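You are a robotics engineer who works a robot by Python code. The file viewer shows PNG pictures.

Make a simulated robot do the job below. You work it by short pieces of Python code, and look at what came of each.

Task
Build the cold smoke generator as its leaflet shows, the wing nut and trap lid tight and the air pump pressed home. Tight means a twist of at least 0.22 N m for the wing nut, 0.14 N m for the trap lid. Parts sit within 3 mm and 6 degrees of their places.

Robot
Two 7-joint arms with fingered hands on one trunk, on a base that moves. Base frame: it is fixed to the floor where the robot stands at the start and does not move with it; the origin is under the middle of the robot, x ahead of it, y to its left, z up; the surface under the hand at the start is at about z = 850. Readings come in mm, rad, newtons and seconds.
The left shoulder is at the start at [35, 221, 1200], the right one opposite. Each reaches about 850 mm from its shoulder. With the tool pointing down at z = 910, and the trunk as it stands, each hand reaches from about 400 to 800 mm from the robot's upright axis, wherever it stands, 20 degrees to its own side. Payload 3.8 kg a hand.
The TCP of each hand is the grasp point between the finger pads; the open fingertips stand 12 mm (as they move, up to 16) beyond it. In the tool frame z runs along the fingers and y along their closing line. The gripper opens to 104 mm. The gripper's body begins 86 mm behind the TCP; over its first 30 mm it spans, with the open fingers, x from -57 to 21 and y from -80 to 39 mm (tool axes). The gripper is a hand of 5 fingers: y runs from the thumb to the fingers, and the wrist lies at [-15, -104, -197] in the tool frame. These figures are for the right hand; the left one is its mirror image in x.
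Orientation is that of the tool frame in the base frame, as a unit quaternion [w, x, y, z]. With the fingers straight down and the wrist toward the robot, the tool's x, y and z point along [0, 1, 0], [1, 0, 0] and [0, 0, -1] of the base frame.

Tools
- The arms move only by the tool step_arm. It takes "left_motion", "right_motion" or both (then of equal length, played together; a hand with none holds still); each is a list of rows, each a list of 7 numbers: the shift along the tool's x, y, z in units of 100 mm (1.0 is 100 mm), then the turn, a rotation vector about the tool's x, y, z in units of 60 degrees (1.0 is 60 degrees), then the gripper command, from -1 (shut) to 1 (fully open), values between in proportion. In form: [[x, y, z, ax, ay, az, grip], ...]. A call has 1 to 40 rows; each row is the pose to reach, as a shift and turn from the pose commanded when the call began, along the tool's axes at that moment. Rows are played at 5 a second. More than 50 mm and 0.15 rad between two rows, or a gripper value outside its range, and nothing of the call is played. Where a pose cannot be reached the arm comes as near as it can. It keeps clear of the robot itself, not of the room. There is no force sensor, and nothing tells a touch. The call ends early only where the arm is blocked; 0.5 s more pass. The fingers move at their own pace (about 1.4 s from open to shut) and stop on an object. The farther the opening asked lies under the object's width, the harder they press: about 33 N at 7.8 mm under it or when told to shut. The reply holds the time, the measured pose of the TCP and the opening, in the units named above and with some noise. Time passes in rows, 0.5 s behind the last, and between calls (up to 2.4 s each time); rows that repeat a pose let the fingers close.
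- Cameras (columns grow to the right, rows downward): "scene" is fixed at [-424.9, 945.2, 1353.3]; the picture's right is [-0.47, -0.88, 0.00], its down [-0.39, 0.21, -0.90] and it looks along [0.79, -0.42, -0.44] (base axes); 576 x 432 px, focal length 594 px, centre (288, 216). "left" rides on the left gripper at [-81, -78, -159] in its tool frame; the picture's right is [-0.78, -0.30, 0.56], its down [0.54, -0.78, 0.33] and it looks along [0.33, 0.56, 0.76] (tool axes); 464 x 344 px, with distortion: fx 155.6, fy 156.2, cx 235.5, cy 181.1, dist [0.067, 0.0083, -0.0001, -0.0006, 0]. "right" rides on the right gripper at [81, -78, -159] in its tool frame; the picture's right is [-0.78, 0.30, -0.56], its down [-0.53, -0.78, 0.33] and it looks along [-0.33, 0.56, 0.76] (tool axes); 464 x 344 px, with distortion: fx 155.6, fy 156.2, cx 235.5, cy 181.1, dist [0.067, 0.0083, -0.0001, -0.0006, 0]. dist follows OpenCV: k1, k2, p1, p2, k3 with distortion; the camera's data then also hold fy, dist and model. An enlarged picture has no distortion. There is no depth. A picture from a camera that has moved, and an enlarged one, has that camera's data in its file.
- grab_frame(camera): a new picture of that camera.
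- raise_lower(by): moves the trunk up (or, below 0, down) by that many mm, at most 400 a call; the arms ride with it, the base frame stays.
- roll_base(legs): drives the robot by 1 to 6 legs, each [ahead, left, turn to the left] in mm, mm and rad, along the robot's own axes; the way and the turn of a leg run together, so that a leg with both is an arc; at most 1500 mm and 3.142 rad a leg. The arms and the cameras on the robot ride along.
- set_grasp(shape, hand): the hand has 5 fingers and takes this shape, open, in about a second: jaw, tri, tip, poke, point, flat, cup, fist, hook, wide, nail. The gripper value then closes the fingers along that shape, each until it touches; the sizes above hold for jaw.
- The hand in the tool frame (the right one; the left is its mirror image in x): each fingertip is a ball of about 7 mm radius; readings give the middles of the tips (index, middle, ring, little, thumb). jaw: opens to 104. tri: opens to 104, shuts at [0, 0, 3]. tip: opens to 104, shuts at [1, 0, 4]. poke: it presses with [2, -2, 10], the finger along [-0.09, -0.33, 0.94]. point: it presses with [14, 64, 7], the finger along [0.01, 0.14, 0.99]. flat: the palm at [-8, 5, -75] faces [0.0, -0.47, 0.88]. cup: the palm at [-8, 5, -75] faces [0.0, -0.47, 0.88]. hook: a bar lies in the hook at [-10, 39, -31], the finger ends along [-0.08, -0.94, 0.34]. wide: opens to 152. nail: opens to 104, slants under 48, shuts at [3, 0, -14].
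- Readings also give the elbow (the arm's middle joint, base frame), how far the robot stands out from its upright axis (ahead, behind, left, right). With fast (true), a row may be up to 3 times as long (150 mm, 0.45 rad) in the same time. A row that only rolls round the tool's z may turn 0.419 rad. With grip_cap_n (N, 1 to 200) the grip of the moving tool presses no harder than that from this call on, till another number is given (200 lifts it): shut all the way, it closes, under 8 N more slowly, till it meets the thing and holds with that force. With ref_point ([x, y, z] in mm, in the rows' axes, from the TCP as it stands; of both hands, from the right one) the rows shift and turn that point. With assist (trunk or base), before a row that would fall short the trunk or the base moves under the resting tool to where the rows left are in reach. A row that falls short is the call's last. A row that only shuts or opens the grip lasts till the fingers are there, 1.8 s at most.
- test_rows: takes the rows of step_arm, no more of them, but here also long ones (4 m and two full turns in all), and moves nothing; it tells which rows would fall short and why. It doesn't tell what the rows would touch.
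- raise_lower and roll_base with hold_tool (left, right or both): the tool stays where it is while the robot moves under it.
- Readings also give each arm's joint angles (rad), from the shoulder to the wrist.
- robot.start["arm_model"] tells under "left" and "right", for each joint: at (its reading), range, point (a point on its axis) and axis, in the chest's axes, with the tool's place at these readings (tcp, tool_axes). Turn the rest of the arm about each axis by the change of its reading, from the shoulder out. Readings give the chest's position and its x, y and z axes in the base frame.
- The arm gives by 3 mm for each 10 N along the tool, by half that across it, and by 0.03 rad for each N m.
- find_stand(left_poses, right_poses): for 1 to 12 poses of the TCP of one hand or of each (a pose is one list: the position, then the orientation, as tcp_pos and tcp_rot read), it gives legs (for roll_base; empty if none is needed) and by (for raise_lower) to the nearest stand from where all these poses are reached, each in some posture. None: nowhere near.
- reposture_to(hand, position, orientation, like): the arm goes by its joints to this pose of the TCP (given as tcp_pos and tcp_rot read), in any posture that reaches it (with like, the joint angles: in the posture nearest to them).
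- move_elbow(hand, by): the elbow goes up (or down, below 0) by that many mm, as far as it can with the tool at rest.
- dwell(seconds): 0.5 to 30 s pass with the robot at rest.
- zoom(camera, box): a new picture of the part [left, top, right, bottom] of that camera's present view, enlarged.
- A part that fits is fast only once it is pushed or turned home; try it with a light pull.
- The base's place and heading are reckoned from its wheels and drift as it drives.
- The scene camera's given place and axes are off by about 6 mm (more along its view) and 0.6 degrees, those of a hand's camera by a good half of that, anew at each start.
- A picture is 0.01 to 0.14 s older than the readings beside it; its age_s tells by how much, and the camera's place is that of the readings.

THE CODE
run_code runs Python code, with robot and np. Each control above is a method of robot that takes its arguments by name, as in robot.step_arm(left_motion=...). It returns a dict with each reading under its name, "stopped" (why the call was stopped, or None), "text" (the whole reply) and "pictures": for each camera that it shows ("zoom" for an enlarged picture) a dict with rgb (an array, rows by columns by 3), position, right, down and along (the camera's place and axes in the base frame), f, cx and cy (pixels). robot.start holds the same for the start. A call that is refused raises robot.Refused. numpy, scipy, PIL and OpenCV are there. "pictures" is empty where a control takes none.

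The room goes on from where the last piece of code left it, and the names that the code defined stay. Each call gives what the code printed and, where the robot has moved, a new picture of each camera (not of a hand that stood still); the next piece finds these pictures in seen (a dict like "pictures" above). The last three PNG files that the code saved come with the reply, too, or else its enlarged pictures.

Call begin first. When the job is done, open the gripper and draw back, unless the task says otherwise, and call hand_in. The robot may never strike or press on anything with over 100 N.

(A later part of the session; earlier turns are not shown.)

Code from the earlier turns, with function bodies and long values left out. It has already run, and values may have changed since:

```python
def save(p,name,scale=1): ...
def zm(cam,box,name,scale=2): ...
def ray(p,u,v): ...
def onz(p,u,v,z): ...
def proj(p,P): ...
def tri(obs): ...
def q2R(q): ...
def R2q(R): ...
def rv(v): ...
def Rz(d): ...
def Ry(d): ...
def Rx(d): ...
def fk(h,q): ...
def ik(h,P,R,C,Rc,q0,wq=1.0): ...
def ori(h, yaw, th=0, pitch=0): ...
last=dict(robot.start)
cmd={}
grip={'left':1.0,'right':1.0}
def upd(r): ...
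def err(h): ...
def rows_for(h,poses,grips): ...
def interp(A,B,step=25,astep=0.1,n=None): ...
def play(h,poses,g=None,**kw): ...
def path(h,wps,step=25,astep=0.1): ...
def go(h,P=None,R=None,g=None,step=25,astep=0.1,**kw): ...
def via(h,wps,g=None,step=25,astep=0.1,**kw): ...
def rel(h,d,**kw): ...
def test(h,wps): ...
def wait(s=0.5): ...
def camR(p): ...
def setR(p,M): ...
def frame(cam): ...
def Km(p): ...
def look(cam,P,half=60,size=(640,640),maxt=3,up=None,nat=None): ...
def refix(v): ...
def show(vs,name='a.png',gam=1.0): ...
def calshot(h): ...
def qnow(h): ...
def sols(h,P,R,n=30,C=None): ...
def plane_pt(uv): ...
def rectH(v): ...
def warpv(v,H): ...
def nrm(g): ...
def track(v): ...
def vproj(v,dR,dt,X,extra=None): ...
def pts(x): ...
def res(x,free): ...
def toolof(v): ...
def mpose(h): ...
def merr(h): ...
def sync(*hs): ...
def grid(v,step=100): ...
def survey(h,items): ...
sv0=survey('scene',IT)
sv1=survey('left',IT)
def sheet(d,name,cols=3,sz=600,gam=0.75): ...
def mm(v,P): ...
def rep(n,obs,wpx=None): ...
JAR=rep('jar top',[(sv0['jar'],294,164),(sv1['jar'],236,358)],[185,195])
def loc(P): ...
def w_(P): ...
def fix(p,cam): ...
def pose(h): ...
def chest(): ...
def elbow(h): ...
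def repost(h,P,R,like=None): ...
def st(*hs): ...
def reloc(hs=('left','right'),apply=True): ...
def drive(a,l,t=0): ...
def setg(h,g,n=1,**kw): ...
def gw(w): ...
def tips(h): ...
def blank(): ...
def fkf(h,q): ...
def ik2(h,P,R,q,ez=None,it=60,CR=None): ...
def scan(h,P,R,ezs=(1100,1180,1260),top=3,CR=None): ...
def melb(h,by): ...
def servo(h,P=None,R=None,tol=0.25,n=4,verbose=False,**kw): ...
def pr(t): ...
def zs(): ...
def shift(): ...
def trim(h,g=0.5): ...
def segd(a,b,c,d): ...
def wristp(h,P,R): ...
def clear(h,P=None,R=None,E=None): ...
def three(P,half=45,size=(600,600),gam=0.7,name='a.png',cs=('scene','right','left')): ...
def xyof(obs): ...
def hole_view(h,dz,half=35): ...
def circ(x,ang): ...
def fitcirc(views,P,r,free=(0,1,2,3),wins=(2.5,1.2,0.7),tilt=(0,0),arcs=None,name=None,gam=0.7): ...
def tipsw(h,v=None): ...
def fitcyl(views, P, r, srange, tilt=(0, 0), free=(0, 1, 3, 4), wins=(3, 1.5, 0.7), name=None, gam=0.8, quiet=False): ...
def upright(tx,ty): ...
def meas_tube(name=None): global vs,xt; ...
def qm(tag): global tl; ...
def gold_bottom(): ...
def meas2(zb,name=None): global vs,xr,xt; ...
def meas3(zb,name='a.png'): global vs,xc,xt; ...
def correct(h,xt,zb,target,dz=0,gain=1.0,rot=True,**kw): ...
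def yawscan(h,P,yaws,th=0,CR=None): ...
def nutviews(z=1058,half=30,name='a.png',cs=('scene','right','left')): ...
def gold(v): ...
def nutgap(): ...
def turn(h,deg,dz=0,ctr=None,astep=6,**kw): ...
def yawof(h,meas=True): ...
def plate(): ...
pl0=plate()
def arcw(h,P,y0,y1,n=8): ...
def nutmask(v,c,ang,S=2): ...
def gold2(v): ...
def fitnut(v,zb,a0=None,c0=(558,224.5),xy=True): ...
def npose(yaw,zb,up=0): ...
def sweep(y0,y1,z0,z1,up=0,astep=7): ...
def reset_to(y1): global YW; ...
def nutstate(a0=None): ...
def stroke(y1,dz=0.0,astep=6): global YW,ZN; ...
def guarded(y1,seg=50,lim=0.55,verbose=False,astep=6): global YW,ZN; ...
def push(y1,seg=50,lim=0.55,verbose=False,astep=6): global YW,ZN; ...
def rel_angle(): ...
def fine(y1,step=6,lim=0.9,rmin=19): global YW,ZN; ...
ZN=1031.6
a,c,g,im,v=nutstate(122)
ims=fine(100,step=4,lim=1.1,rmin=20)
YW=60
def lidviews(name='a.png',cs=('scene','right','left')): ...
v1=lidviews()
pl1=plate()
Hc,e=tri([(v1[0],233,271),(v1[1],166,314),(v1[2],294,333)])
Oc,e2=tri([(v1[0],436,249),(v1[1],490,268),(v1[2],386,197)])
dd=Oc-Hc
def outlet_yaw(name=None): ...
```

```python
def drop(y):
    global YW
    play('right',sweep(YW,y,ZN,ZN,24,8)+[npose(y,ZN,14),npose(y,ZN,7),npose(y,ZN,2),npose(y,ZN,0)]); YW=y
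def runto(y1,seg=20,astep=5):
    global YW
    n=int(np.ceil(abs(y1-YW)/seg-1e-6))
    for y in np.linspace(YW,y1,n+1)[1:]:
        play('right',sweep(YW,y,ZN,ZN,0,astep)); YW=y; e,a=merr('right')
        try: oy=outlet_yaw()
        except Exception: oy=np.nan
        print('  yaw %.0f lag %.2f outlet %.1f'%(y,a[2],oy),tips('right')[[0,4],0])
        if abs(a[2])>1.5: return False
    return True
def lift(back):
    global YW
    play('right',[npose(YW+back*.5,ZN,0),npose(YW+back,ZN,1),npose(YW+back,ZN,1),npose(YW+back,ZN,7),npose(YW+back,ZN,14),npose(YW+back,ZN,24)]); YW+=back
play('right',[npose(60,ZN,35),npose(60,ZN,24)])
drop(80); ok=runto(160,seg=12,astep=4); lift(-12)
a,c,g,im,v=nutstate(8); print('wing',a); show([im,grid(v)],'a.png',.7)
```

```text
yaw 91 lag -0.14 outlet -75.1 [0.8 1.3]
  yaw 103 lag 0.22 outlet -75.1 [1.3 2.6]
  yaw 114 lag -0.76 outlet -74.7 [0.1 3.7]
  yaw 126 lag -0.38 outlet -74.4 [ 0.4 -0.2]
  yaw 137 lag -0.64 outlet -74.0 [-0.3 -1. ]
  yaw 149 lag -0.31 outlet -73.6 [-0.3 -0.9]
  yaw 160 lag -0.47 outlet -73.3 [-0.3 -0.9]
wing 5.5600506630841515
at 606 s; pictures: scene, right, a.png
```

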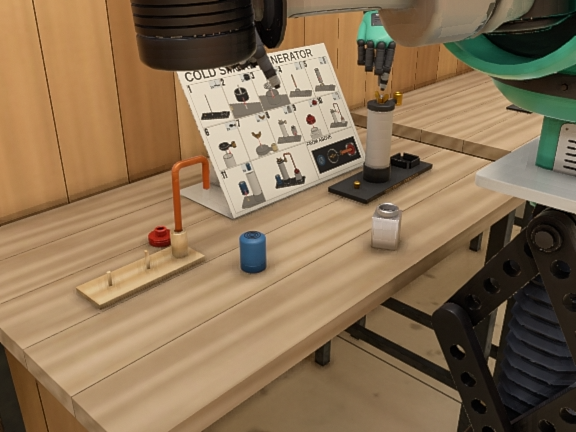

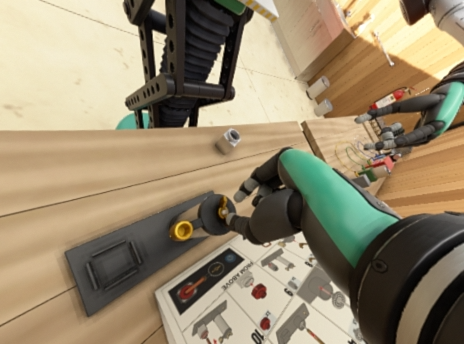

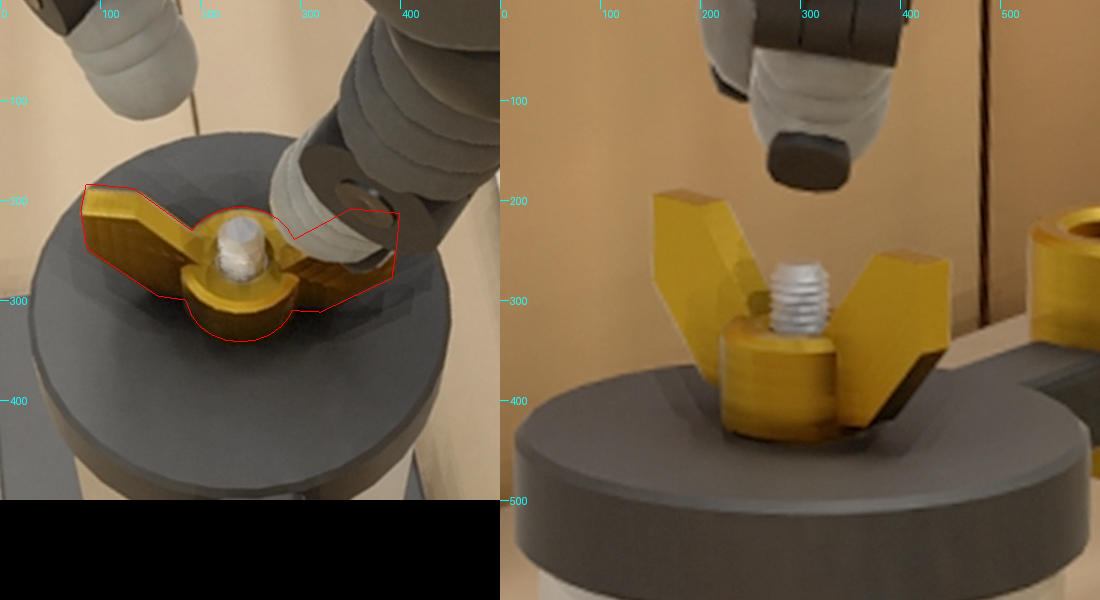

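```python
drop(-38); ok=runto(160,seg=25,astep=5); lift(-12)
a,c,g,im,v=nutstate(8); print('wing',a,'outlet',outlet_yaw()); show([im,grid(v)],'a.png',.7)
```

```text
yaw -13 lag -0.18 outlet -73.0 [-0.5  3.1]
  yaw 12 lag -0.19 outlet -72.6 [-0.5 -0.3]
  yaw 36 lag -0.15 outlet -72.2 [ 0.  -0.7]
  yaw 61 lag -0.09 outlet -72.0 [0.4 0. ]
  yaw 86 lag 0.03 outlet -71.9 [-0.6  0.6]
  yaw 110 lag 0.07 outlet -71.7 [-0.6  0.5]
  yaw 135 lag -0.28 outlet -71.7 [-0.1 -0.7]
  yaw 160 lag 0.23 outlet -71.7 [-0.1  0.1]
wing 10.775240355629782 outlet -71.70000000000076
at 626 s; pictures: scene, right, a.png
```

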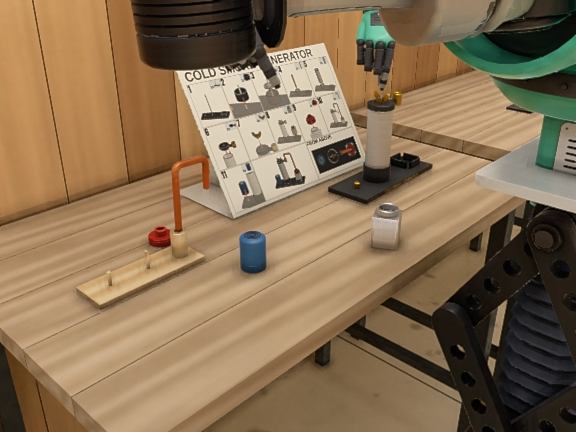

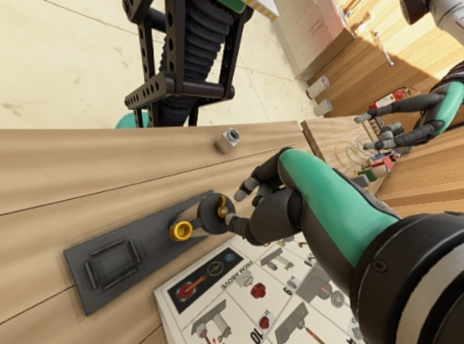

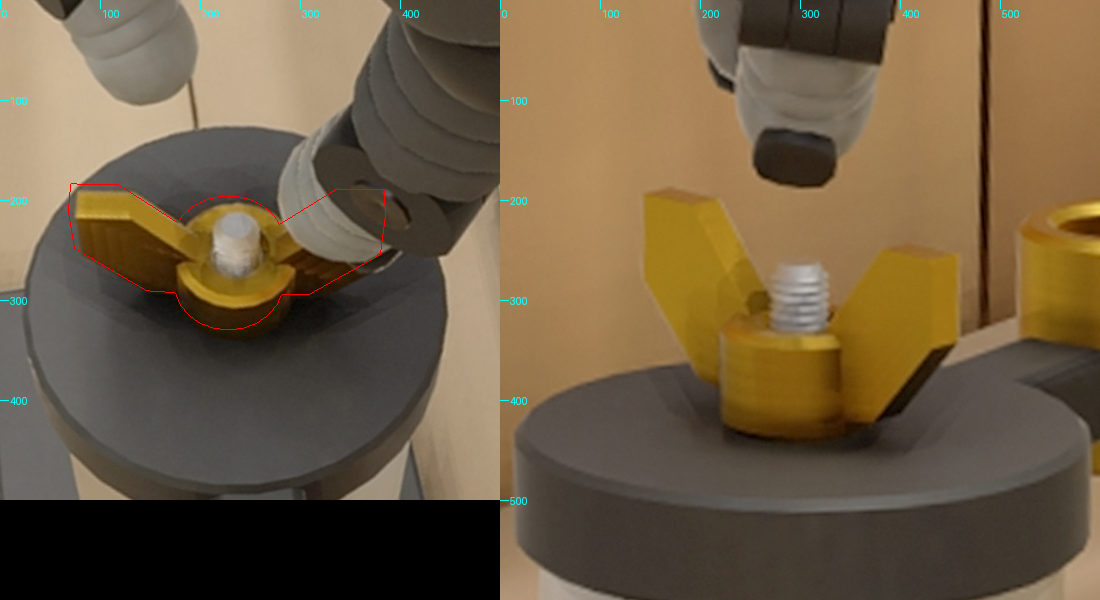

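```python
drop(-34); ok=runto(55,seg=45,astep=6); lift(-12)
a,c,g,im,v=nutstate(85); print('wing',a,'outlet',outlet_yaw()); WA=a
def opos(a,z=1032): return np.array([558.3+56*np.cos(np.radians(a)),224.3+56*np.sin(np.radians(a)),z])
def outlet_yawL(name=None):
    v=look('scene',[572,172,1032],32,(640,500),maxt=2); m=gold2(v)[195:235].mean(0)>0.5; m[:105]=False; xs=np.where(m)[0]
    if name: show(grid(v),name)
    return min(np.arange(-85,-50,0.05),key=lambda a:abs(proj(v,opos(a)-10.1*v['right'])[0]-xs.min()))
oL=outlet_yawL(); print('left-edge measure',oL)
Ro=ori('right',22,0); tg=Ro[:,1]
setg('right',gw(50))
def ppose(gapmm,z=1032):  # thumb centre gapmm behind the socket's axis
    return opos(-71.7,z)-tg*gapmm-Ro@np.array([0,-32.5,3.3])
via('right',[(cmd['right'][0]+[0,0,15],None),(ppose(22,1085),Ro),(ppose(22),Ro)],step=10); trim('right',.4); st('right')
vs=[look(c,opos(-70),50,(600,600),maxt=2) for c in ('scene','right')]; show([grid(v) for v in vs],'a.png',.7); print(outlet_yawL())
```

```text
yaw 10 lag 0.04 outlet -71.6 [-0.1  0.3]
  yaw 55 lag 0.29 outlet -71.6 [-0.3  0.3]
wing 83.28856647843202 outlet -71.60000000000076
left-edge measure -60.20000000000141
right [ 584.65  174.48 1035.32] err [-0.58 -0.35  0.01] [-0.01 -0.07  0.23] w 49.8 elb [ 309. -147. 1290.] q [ 1.12  1.34 -1.35  2.05  0.89 -0.94  0.86] chest z 1325.8
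-60.20000000000141
at 641 s; pictures: scene, right, a.png
```

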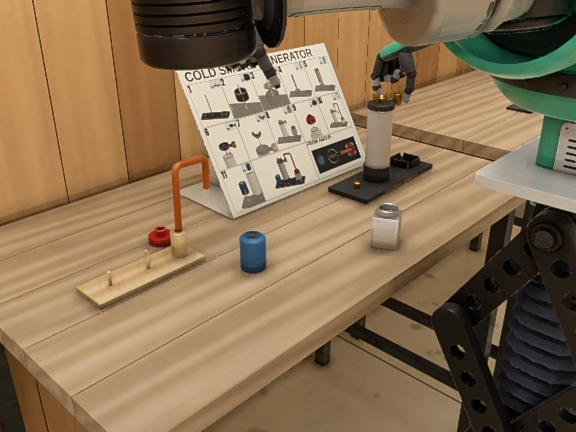

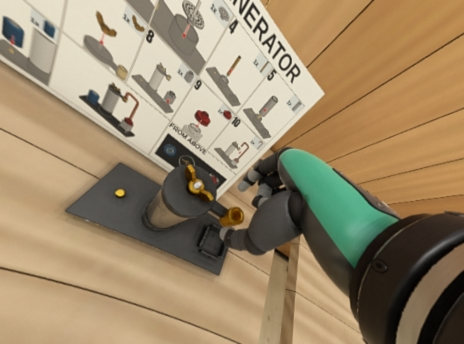

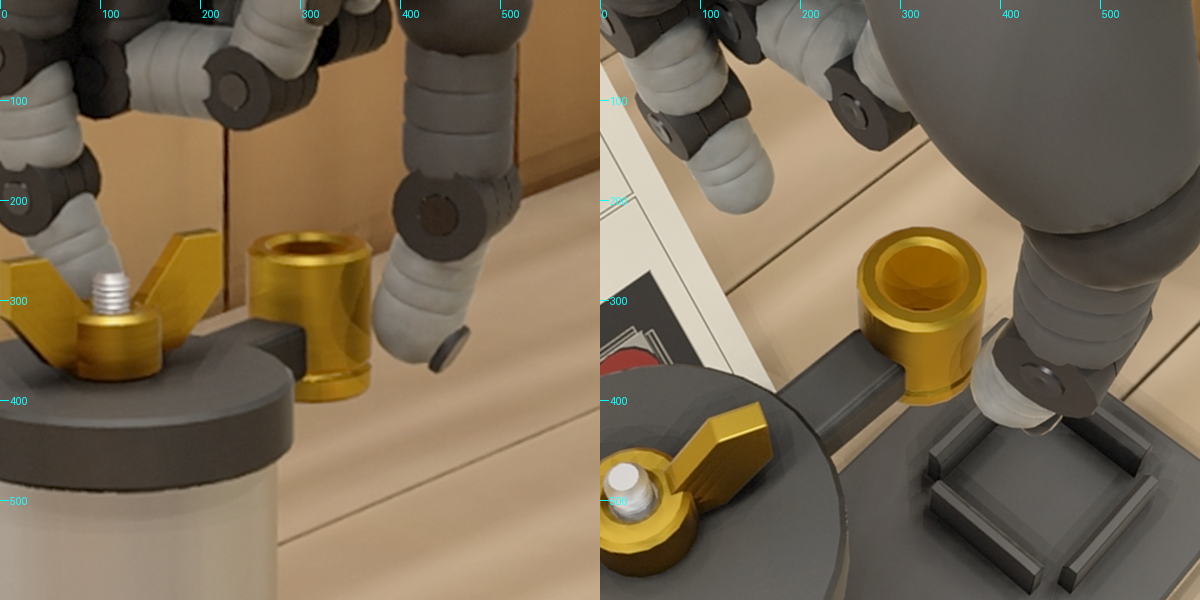

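```python
gp=13.0
for i in range(4):
    go('right',ppose(gp),step=2); go('right',ppose(gp+4),step=4); oy=outlet_yaw('a.png'); print(gp,oy)
    if oy>-63.6: break
    gp-=min(5,np.radians(-62.8-oy)*56)
```

```text
13.0 -64.80000000000115
11.045231237765226 -64.10000000000119
9.77463154231219 -62.60000000000127
at 646 s; pictures: scene, right, a.png
```

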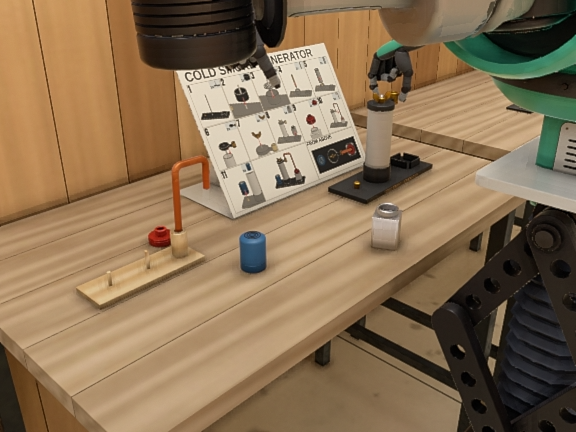

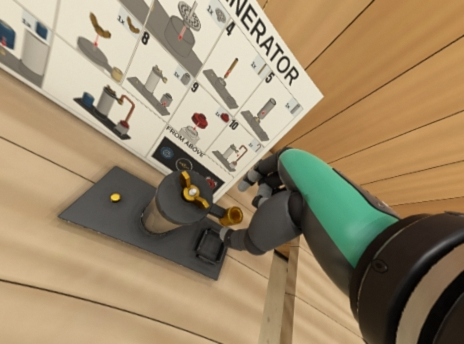

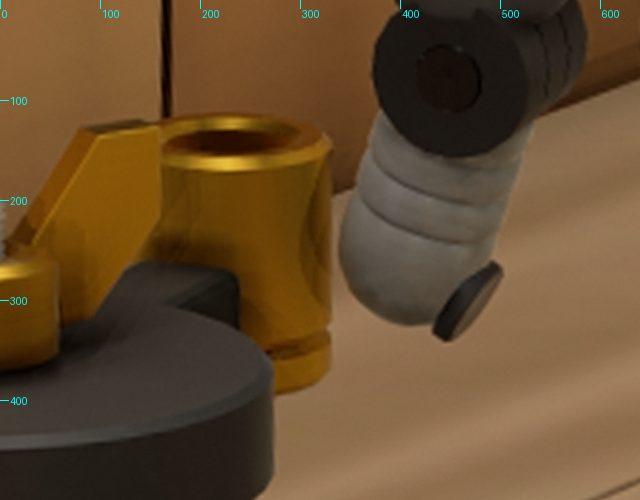

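```python
go('right',ppose(20),step=5); rel('right',[0,0,50],step=12); setg('right',gw(18))
go('right',*npose(40,ZN,32),step=15); YW=40; play('right',sweep(40,128,ZN,ZN,24,8)); YW=128; trim('right',.4)
a,c,g,im,v=nutstate(83); print('wing',a,c); assert abs(a-83)<8
drop(128) if False else play('right',[npose(YW,ZN,14),npose(YW,ZN,7),npose(YW,ZN,2),npose(YW,ZN,0)])
runto(-34,seg=42,astep=6); lift(12)
play('right',sweep(YW,162,ZN,ZN,24,8)); YW=162; trim('right',.3)
a,c,g,im,v=nutstate(117); print('wing',a,c,'outlet',outlet_yaw()); show([im,grid(v)],'a.png',.7)
```

```text
wing 86.08698704567735 [557.2  225.79]
  yaw 88 lag -0.22 outlet -62.6 [-0.4 -1.9]
  yaw 47 lag -0.22 outlet -62.6 [-0.4 -0.7]
  yaw 6 lag -0.30 outlet -62.7 [ 1. -3.]
  yaw -34 lag -0.16 outlet -63.0 [ 1.1 -3. ]
wing 124.06420148104097 [557.88 224.36] outlet -63.05000000000125
at 669 s; pictures: scene, right, a.png
```

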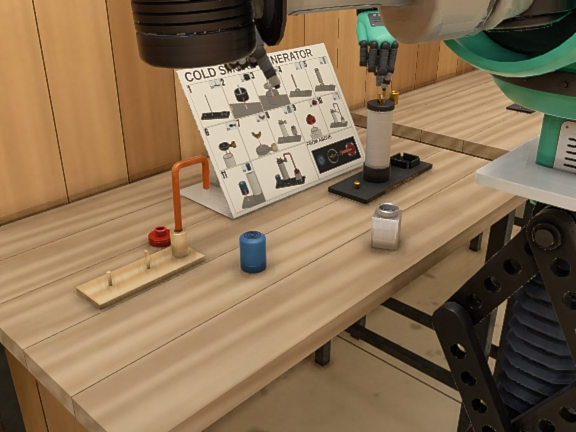

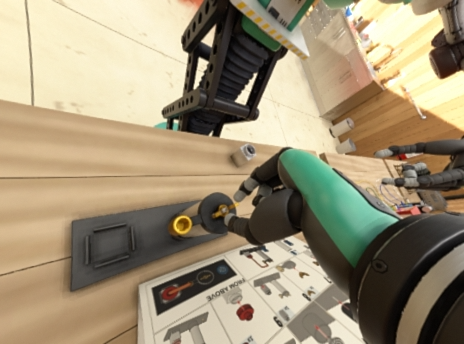

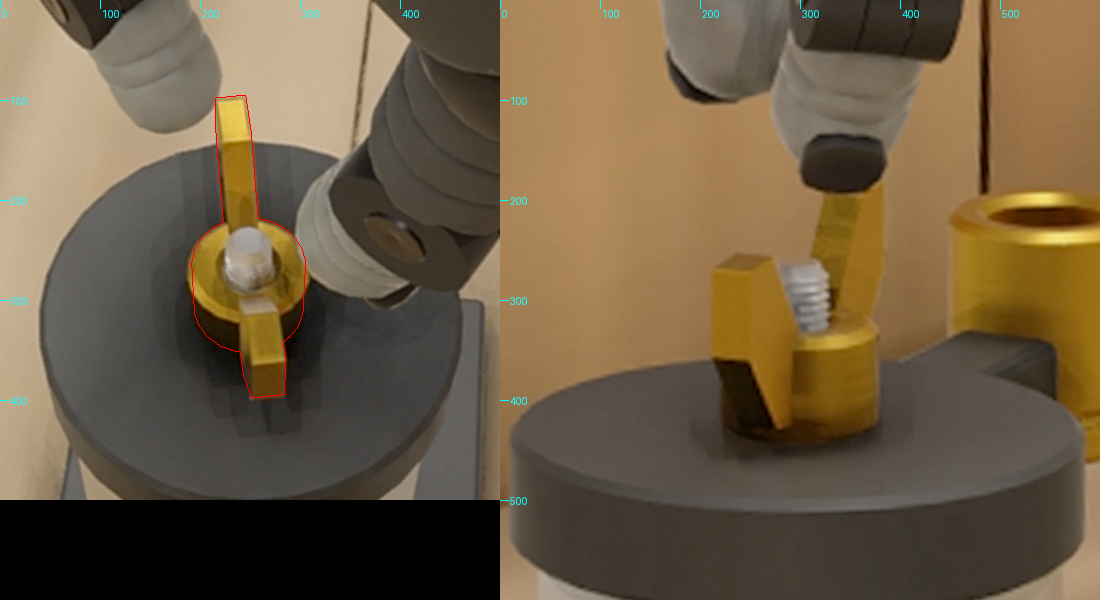

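```python
play('right',sweep(YW,168,ZN,ZN,24,3)); YW=168
b0=[]
play('right',[npose(YW,ZN,14),npose(YW,ZN,7),npose(YW,ZN,2),npose(YW,ZN,0)]); print('unloaded',*merr('right'))
runto(158,seg=10,astep=4)
runto(-26,seg=31,astep=6)
ims=fine(-46,step=4,lim=1.0,rmin=15); show(ims[-3:],'a.png',.8)
```

```text
unloaded [ 0.54 -1.13 -0.77] [-0.37 -0.06 -0.08]
  yaw 158 lag 0.14 outlet -63.1 [1.4 0.2]
  yaw 127 lag 0.19 outlet -63.3 [-0.2 -0.4]
  yaw 97 lag 0.16 outlet -63.5 [-0.2 -0.3]
  yaw 66 lag 0.00 outlet -63.9 [ 0.3 -0.4]
  yaw 35 lag 0.27 outlet -64.4 [ 0.3 -0.4]
  yaw 5 lag 0.29 outlet -64.9 [ 0.3 -0.4]
  yaw -26 lag 0.43 outlet -65.6 [ 0.3 -0.2]
yaw -30 lag 0.44 wing -56.2 rel 26.7 17.1 [[-0.2, 17.1, 3.5], [-0.2, -17.2, 2.2]] [-0.01 -0.51  0.18]
yaw -34 lag 0.55 wing -58.9 rel 25.5 19.3 [[0.8, 16.3, 4.0], [-0.2, -17.2, 2.2]] [-1.21  0.33  1.63]
yaw -38 lag 0.73 wing -62.6 rel 25.4 17.8 [[-0.4, 15.6, 3.8], [-2.9, -17.1, 3.8]] [-0.44 -0.71  0.89]
yaw -42 lag 0.89 wing -64.6 rel 23.5 18.0 [[1.0, 16.3, 3.6], [-3.1, -18.1, 2.8]] [1.06 0.03 0.6 ]
yaw -46 lag 1.43 wing -65.1 rel 20.6 15.8 [[1.0, 16.3, 3.6], [-5.7, -17.3, 3.0]] [ 0.48 -0.19  1.01]
at 686 s; pictures: scene, right, a.png
```

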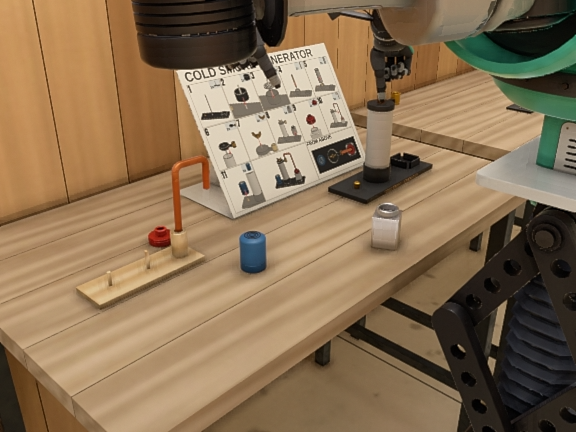

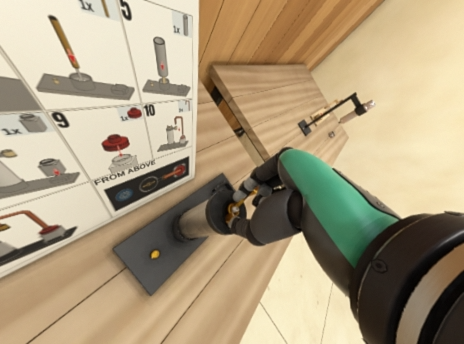

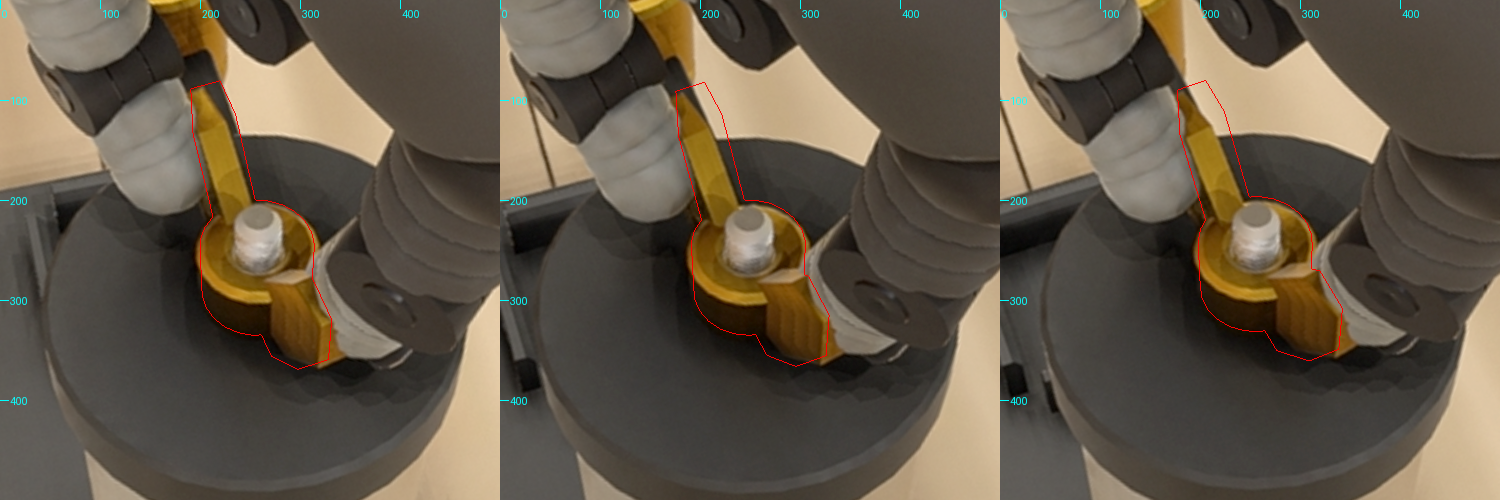

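```python
play('right',sweep(YW,-24,ZN,ZN,0,3)); YW=-24; wait(1); print('unloaded',*merr('right')); lift(6)
play('right',[npose(YW,ZN,35)]+sweep(YW,60,ZN,ZN,45,8)); YW=60; trim('right',.3)
a,c,g,im,v=nutstate(124); print('wing',a,'outlet',outlet_yaw())
v1=lidviews(); show([im,grid(v)],'b.png',.7)
```

```text
unloaded [-0.45 -1.36 -1.21] [-0.55  0.06  0.13]
wing 124.83632408897981 outlet -67.25000000000101
at 694 s; pictures: scene, right, a.png, b.png
```

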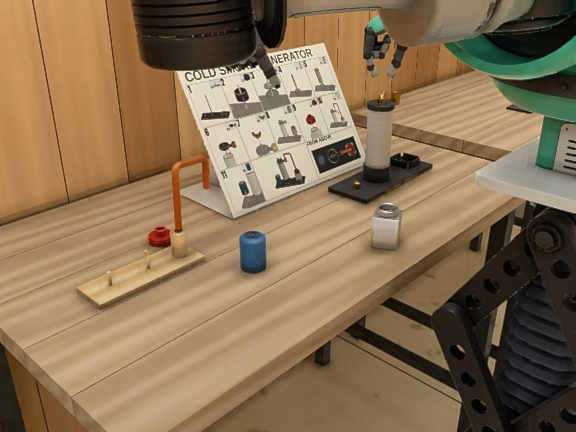

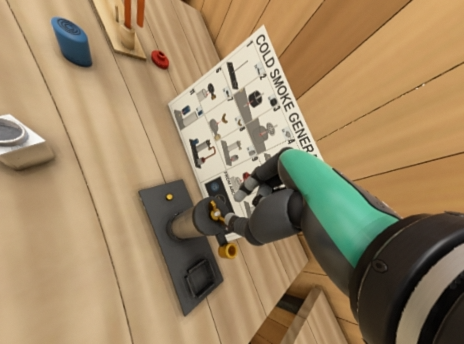

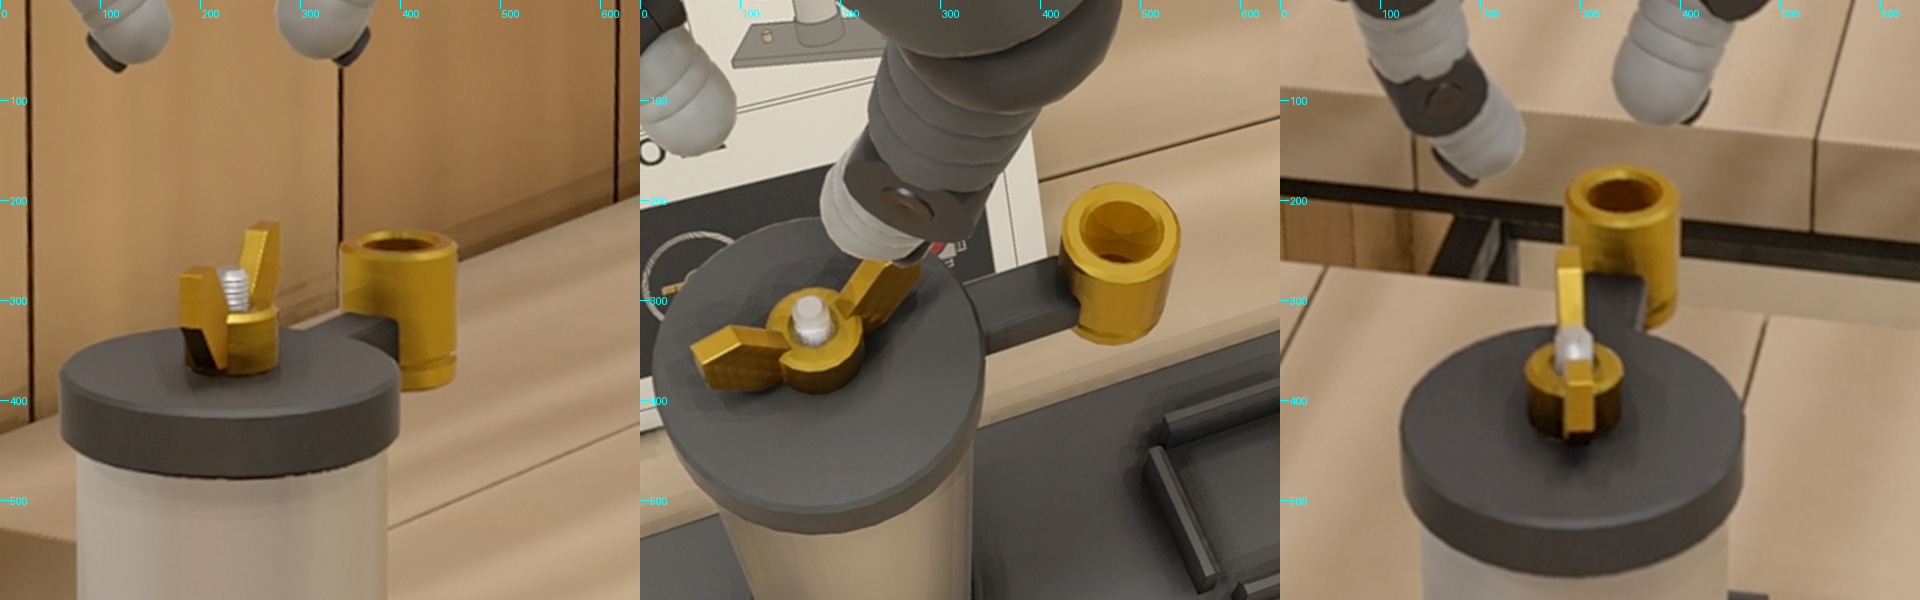

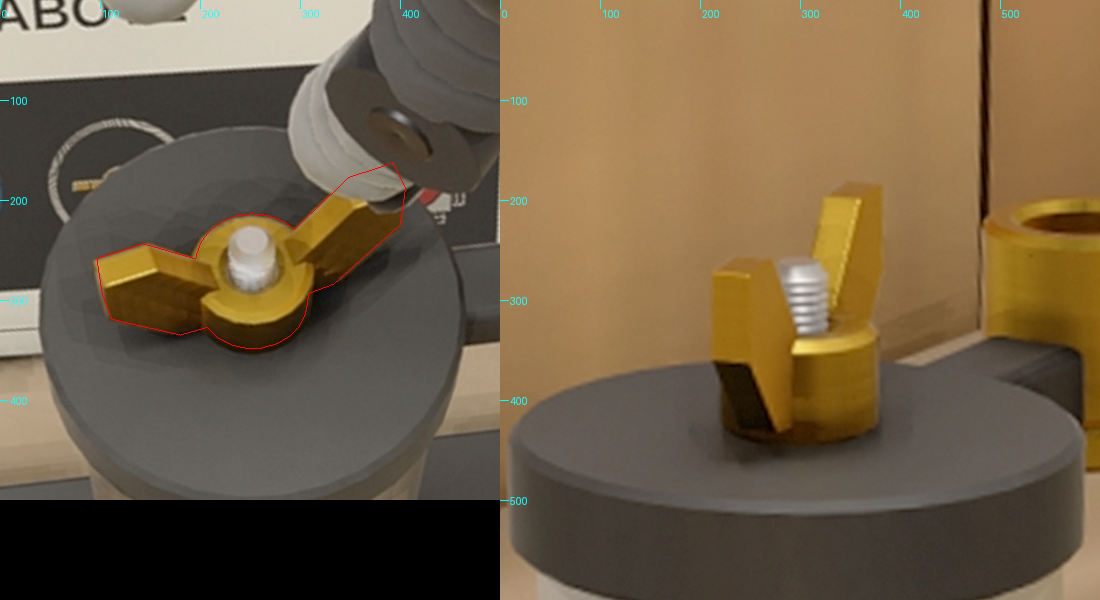

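```python
JT,e=tri([(sv0['jar'],168,260),(sv1['jar'],402,378)]); print(JT,e)
for z in (908,910,912):
    cs=np.array([onz(sv1['jar'],u,v,z) for u,v in [(248,210),(402,378),(226,533),(73,359)]]); print(z,cs.mean(0),[round(np.linalg.norm(cs[i]-cs[i-1]),1) for i in range(4)],[round(np.degrees(np.arctan2(*(cs[i]-cs[i-1])[1::-1]))%90,1) for i in range(4)])
print(proj(sv0['jar'],cs))
jy=np.mean([np.degrees(np.arctan2(*(cs[i]-cs[i-1])[1::-1]))%90 for i in range(4)])
Pj=np.array([JAR[0],JAR[1],902.]); Ph=np.array([601.3,114.6,915.])
for y in (jy,jy+90):
    print(y); print(test('right',[([470,200,1110],ori('right',y,0)),(Pj+[0,0,120],ori('right',y,0)),(Pj,ori('right',y,0)),(Pj+[0,0,100],ori('right',y,0)),([520,100,1000],ori('right',21.3,0)),(Ph+[0,0,50],ori('right',21.3,0)),(Ph,ori('right',21.3,0))]))
    scan('right',Pj,ori('right',y,0),(1200,),2)
```

```text
[320.86 398.98 908.98] [0.01, 0.01]
908 [321.09 366.82 908.  ] [np.float64(45.3), np.float64(45.2), np.float64(45.6), np.float64(45.4)] [np.float64(45.2), np.float64(45.8), np.float64(45.4), np.float64(45.5)]
910 [321.42 366.9  910.  ] [np.float64(45.1), np.float64(45.0), np.float64(45.4), np.float64(45.2)] [np.float64(45.2), np.float64(45.8), np.float64(45.4), np.float64(45.5)]
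912 [321.75 366.98 912.  ] [np.float64(44.9), np.float64(44.8), np.float64(45.2), np.float64(45.0)] [np.float64(45.2), np.float64(45.8), np.float64(45.4), np.float64(45.5)]
[[390.76 256.75]
 [166.71 245.34]
 [198.6  151.53]
 [415.   162.64]]
45.467871398242075
right hand would fall short: row 5, 6, 7, 8, 9, 18 (row 5: joint 4 at its end (1 is at the shoulder); short by 11.0 mm and 0.0 rad; another posture of the arm reaches the last pose; with assist the robot looks for a place from which the rows are in reach)
right fingertips at the last pose, as now bent (base frame): [[616.0, 121.0, 913.0], [602.0, 106.0, 964.0], [604.0, 90.0, 973.0], [607.0, 79.0, 979.0], [586.0, 110.0, 914.0]]
  ez 1200 margin 0.28 [ 1.07  0.71 -1.93  2.23  0.15 -1.18  1.47] [ 383.   -6. 1200.]
135.46787139824207
every row is in reach
right fingertips at the last pose, as now bent (base frame): [[616.0, 121.0, 913.0], [602.0, 106.0, 964.0], [604.0, 90.0, 973.0], [607.0, 79.0, 979.0], [586.0, 110.0, 914.0]]
  ez 1200 margin 0.65 [ 1.03  0.72 -1.63  1.87  1.61 -0.9  -1.06] [ 382.   -8. 1200.]
  ez 1200 margin 0.65 [ 1.03  0.72 -1.63  1.87 -1.53  0.9   2.08] [ 382.   -8. 1200.]
at 694 s; pictures: scene
```

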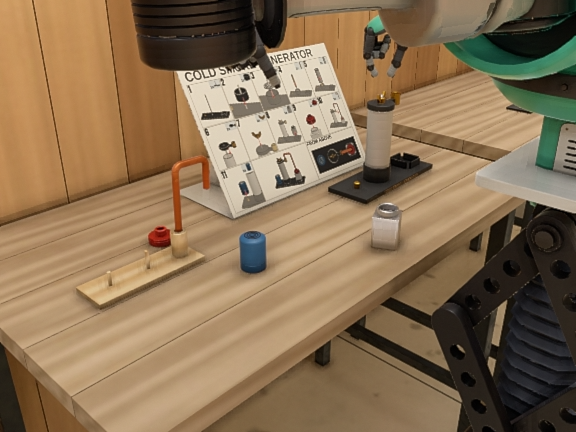

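```python
go('left',[430,620,1160],ori('left',-15,30))
Rj=ori('right',135.5,0)
via('right',[(cmd['right'][0]+[0,0,25],None),([470,230,1110],ori('right',100,0))])
r=upd(robot.set_grasp(shape='tri',hand='right')); grip['right']=1
via('right',[(Pj+[0,0,150],Rj),(Pj+[0,0,60],Rj)],g=gw(75),step=20); trim('right',.5); st('right'); print(tips('right'))
vb=[look(c,JAR-[0,0,15],55,(640,600),maxt=2) for c in ('scene','right')]; show([grid(v) for v in vb],'a.png',1.1)
```

```text
right [322.79 368.06 962.12] err [0.8  0.53 0.06] [-0.12  0.02 -0.1 ] w 74.1 elb [ 380.  -24. 1205.] q [ 1.01  0.76 -1.45  1.99  1.6  -1.06 -0.95] chest z 1327.9
[[ 10.4  44.9   3.4]
 [ -8.8  45.    4.2]
 [-25.4  -7.2 -55.6]
 [-36.2  -7.7 -61.7]
 [ -0.7 -44.9   3.3]]
at 703 s; pictures: scene, right, left, a.png
```

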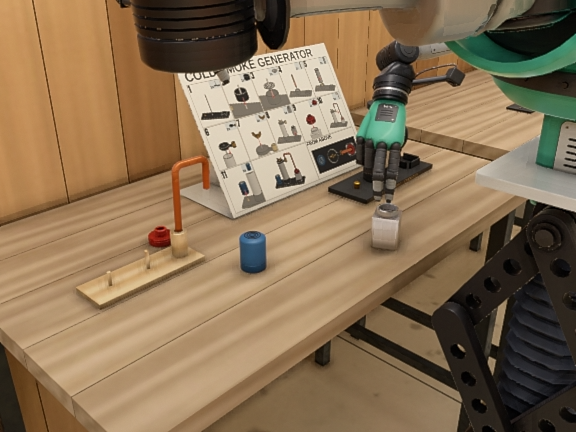

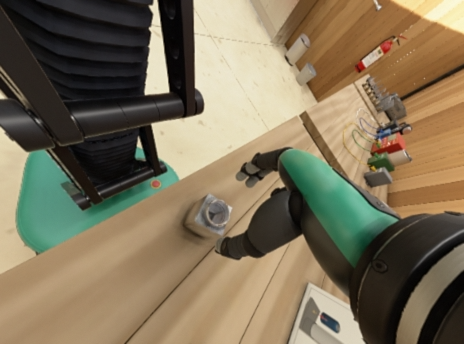

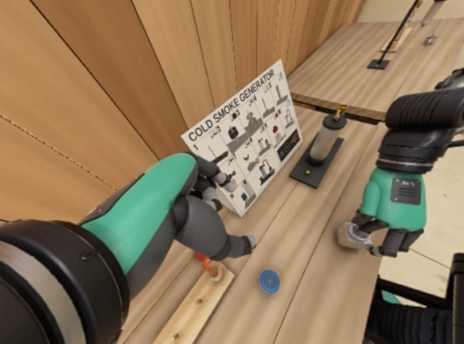

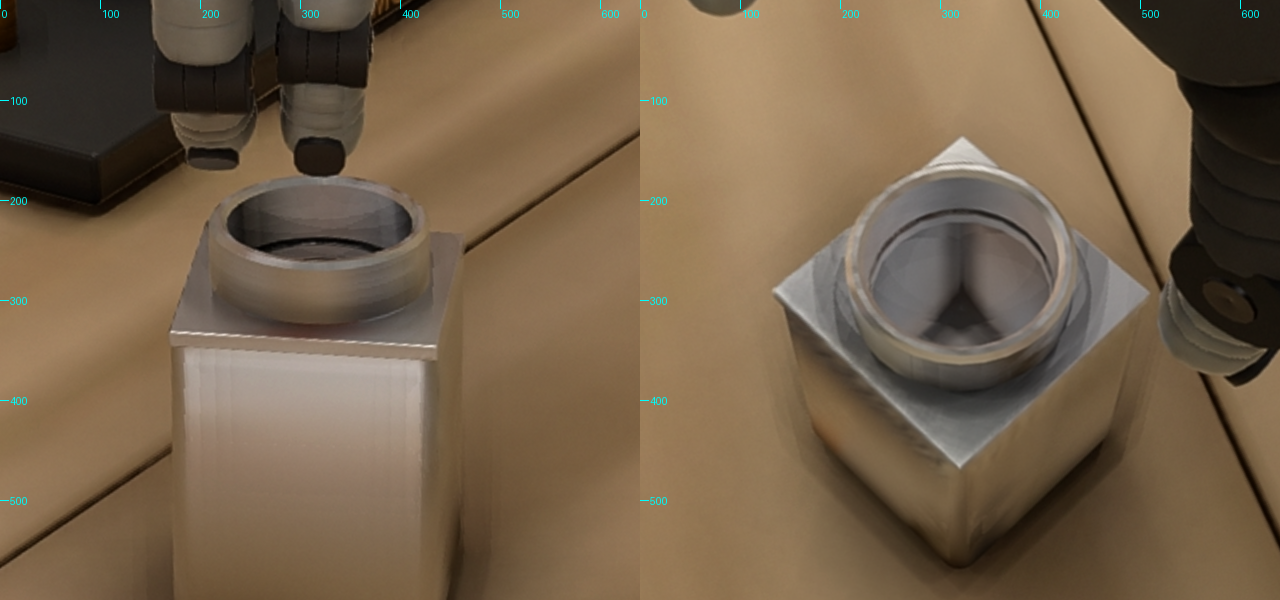

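```python
print(tri([(vb[0],437,347),(vb[1],132,290)]),tri([(vb[0],171,333),(vb[1],323,137)]))
def square(v,uvs,z):
    cs=np.array([onz(v,u,w,z) for u,w in uvs]); a=np.array([np.degrees(np.arctan2(*(cs[i]-cs[i-1])[1::-1])) for i in range(4)]); a=a[0]+((a-a[0]+45)%90-45)
    print('square',cs.mean(0),[round(float(np.linalg.norm(cs[i]-cs[i-1])),1) for i in range(4)],(a%90).round(1)); return cs.mean(0),a.mean()%90
c,jy=square(vb[1],[(323,137),(510,293),(320,467),(132,290)],911)
Rj=ori('right',jy+90,0); GPj=np.array([0,-0.3,3.6]); Pj=np.array([c[0],c[1],900.5])-Rj@GPj
go('right',Pj,Rj,step=9); st('right')
setg('right',gw(54)); setg('right',-1,2,grip_cap_n=8); print(last['right_gripper_width'],tips('right')[[0,1,4]].tolist())
rel('right',[0,0,30],step=6); st('right')
vb=[look(c_,JAR+[0,0,5],60,(640,600),maxt=2) for c_ in ('scene','right','left')]; show([grid(v) for v in vb],'a.png',1.0)
```

```text
(array([289.27, 366.68, 909.18]), [0.02, 0.02]) (array([321.19, 398.73, 908.99]), [0.04, 0.04])
square [321.42 365.93 911.  ] [44.8, 44.7, 44.6, 44.8] [45.  45.7 45.2 45.9]
right [320.92 366.91 903.21] err [-0.29  0.77 -0.89] [-0.3   0.04 -0.14] w 74.1 elb [ 368.  -12. 1181.] q [ 0.92  0.73 -1.49  1.88  1.54 -0.99 -1.04] chest z 1327.8
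41.8 [[9.0, 28.4, 3.7], [-8.8, 28.3, 3.5], [-0.2, -29.2, 2.8]]
right [322.81 364.95 933.68] err [ 1.6  -1.19 -0.42] [-0.21  0.   -0.24] w 41.8 elb [ 374.  -19. 1193.] q [ 0.95  0.75 -1.46  1.94  1.56 -1.03 -1.  ] chest z 1327.8
at 709 s; pictures: scene, right, a.png
```

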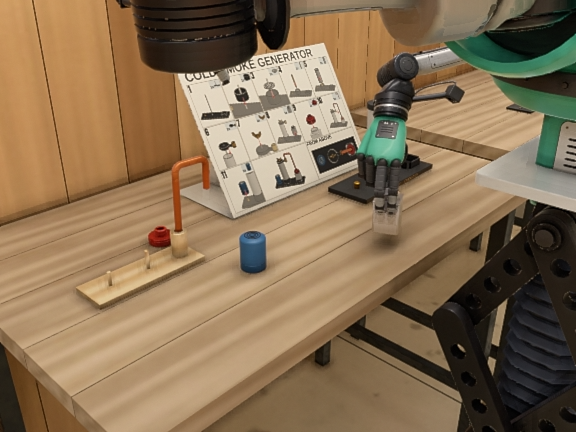

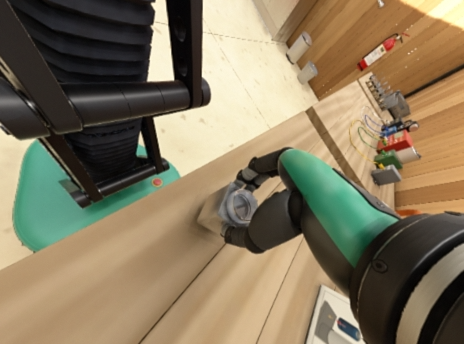

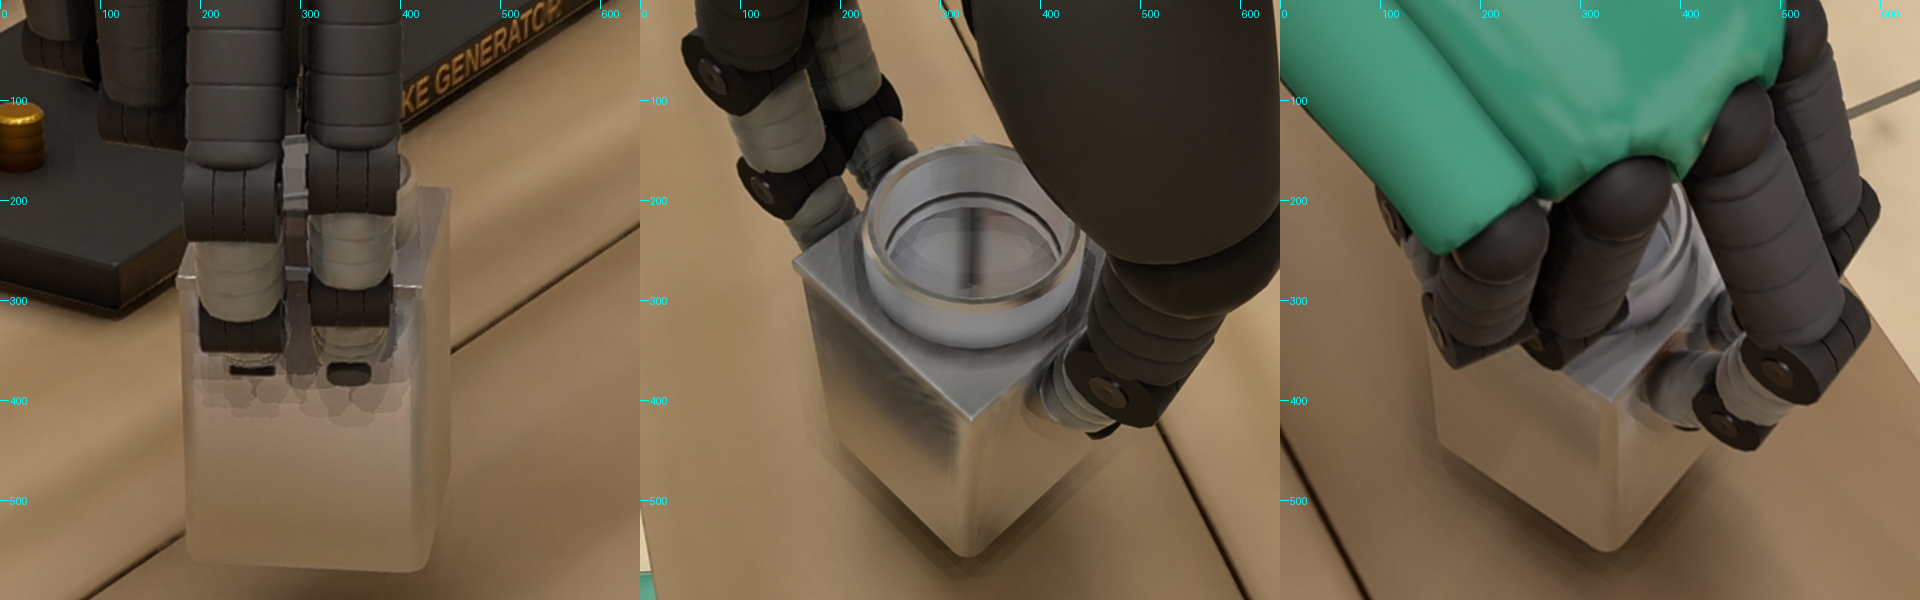

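```python
Rh=ori('right',21.3,0); Ph=np.array([601.5,114.6,863+54.1])-Rh@[0,-0.4,0]
wp=[([340,330,990],Rj),([450,150,990],ori('right',85,0)),([560,50,975],ori('right',30,0)),(Ph+[10,-26,40],Rh),(Ph+[0,0,28],Rh)]
print(test('right',wp+[(Ph,Rh)])); via('right',wp,step=18); trim('right',.4); st('right')
def jviews(z=905,name='a.png',half=60):
    vs=[look(c_,[601.5,114.6,z],half,(700,700),maxt=2) for c_ in ('scene','right')]; show([grid(v) for v in vs],name,.7); return vs
vs=jviews()
```

```text
every row is in reach
right fingertips at the last pose, as now bent (base frame): [[624.0, 134.0, 914.0], [631.0, 118.0, 914.0], [606.0, 91.0, 984.0], [610.0, 80.0, 989.0], [574.0, 105.0, 915.0]]
right [601.53 115.11 944.74] err [-0.2   0.22 -0.21] [ 0.09  0.08 -0.09] w 40.2 elb [ 296. -154. 1275.] q [ 0.9   1.36 -1.35  1.86  0.8  -0.67  0.83] chest z 1326.6
at 716 s; pictures: scene, right, a.png
```

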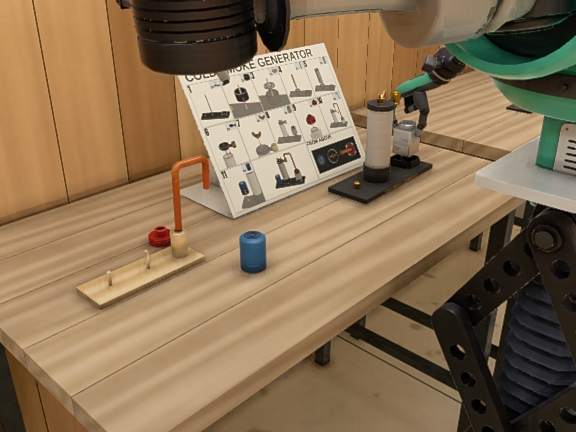

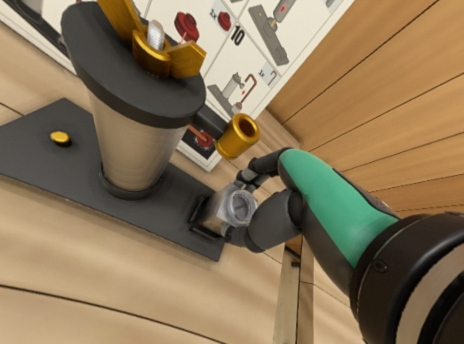

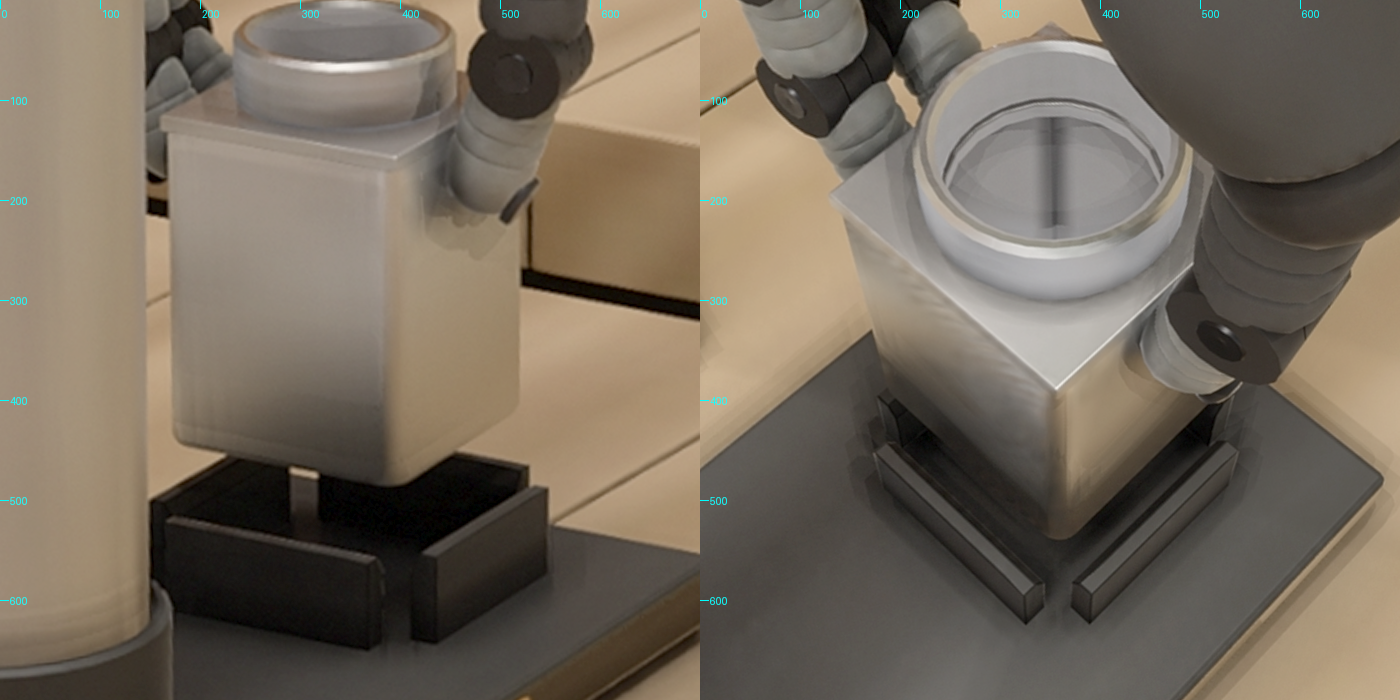

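```python
A,e1=tri([(vs[0],163,117),(vs[1],131,199)]); B,e2=tri([(vs[0],396,157),(vs[1],358,388)]); print(A,e1,B,e2,np.degrees(np.arctan2(*(A-B)[1::-1])))
zt=(A[2]+B[2])/2; cs=np.array([onz(vs[1],u,v,zt) for u,v in [(352,20),(131,199),(358,388)]]); print((cs[0]+cs[2])/2,[np.degrees(np.arctan2(*(cs[i]-cs[i-1])[1::-1]))%90 for i in (1,2)])
h_=xyof([(vs[0],346.5,430),(vs[1],360,535)]); r_=xyof([(vs[0],350,500),(vs[1],358,590)]); d=r_-h_; print(h_,r_,d)
rel('right',[d[0],d[1],-9],step=3); vs=jviews(890)
```

```text
[614.24 143.84 949.01] [0.86, 0.86] [572.75 127.06 949.11] [0.64, 0.64] 22.024496624693548
[602.15 113.57 949.06] [np.float64(23.533090220645732), np.float64(22.195995262358508)]
[611.49 107.36] [608.17 109.25] [-3.32  1.89]
at 717 s; pictures: scene, right, a.png
```

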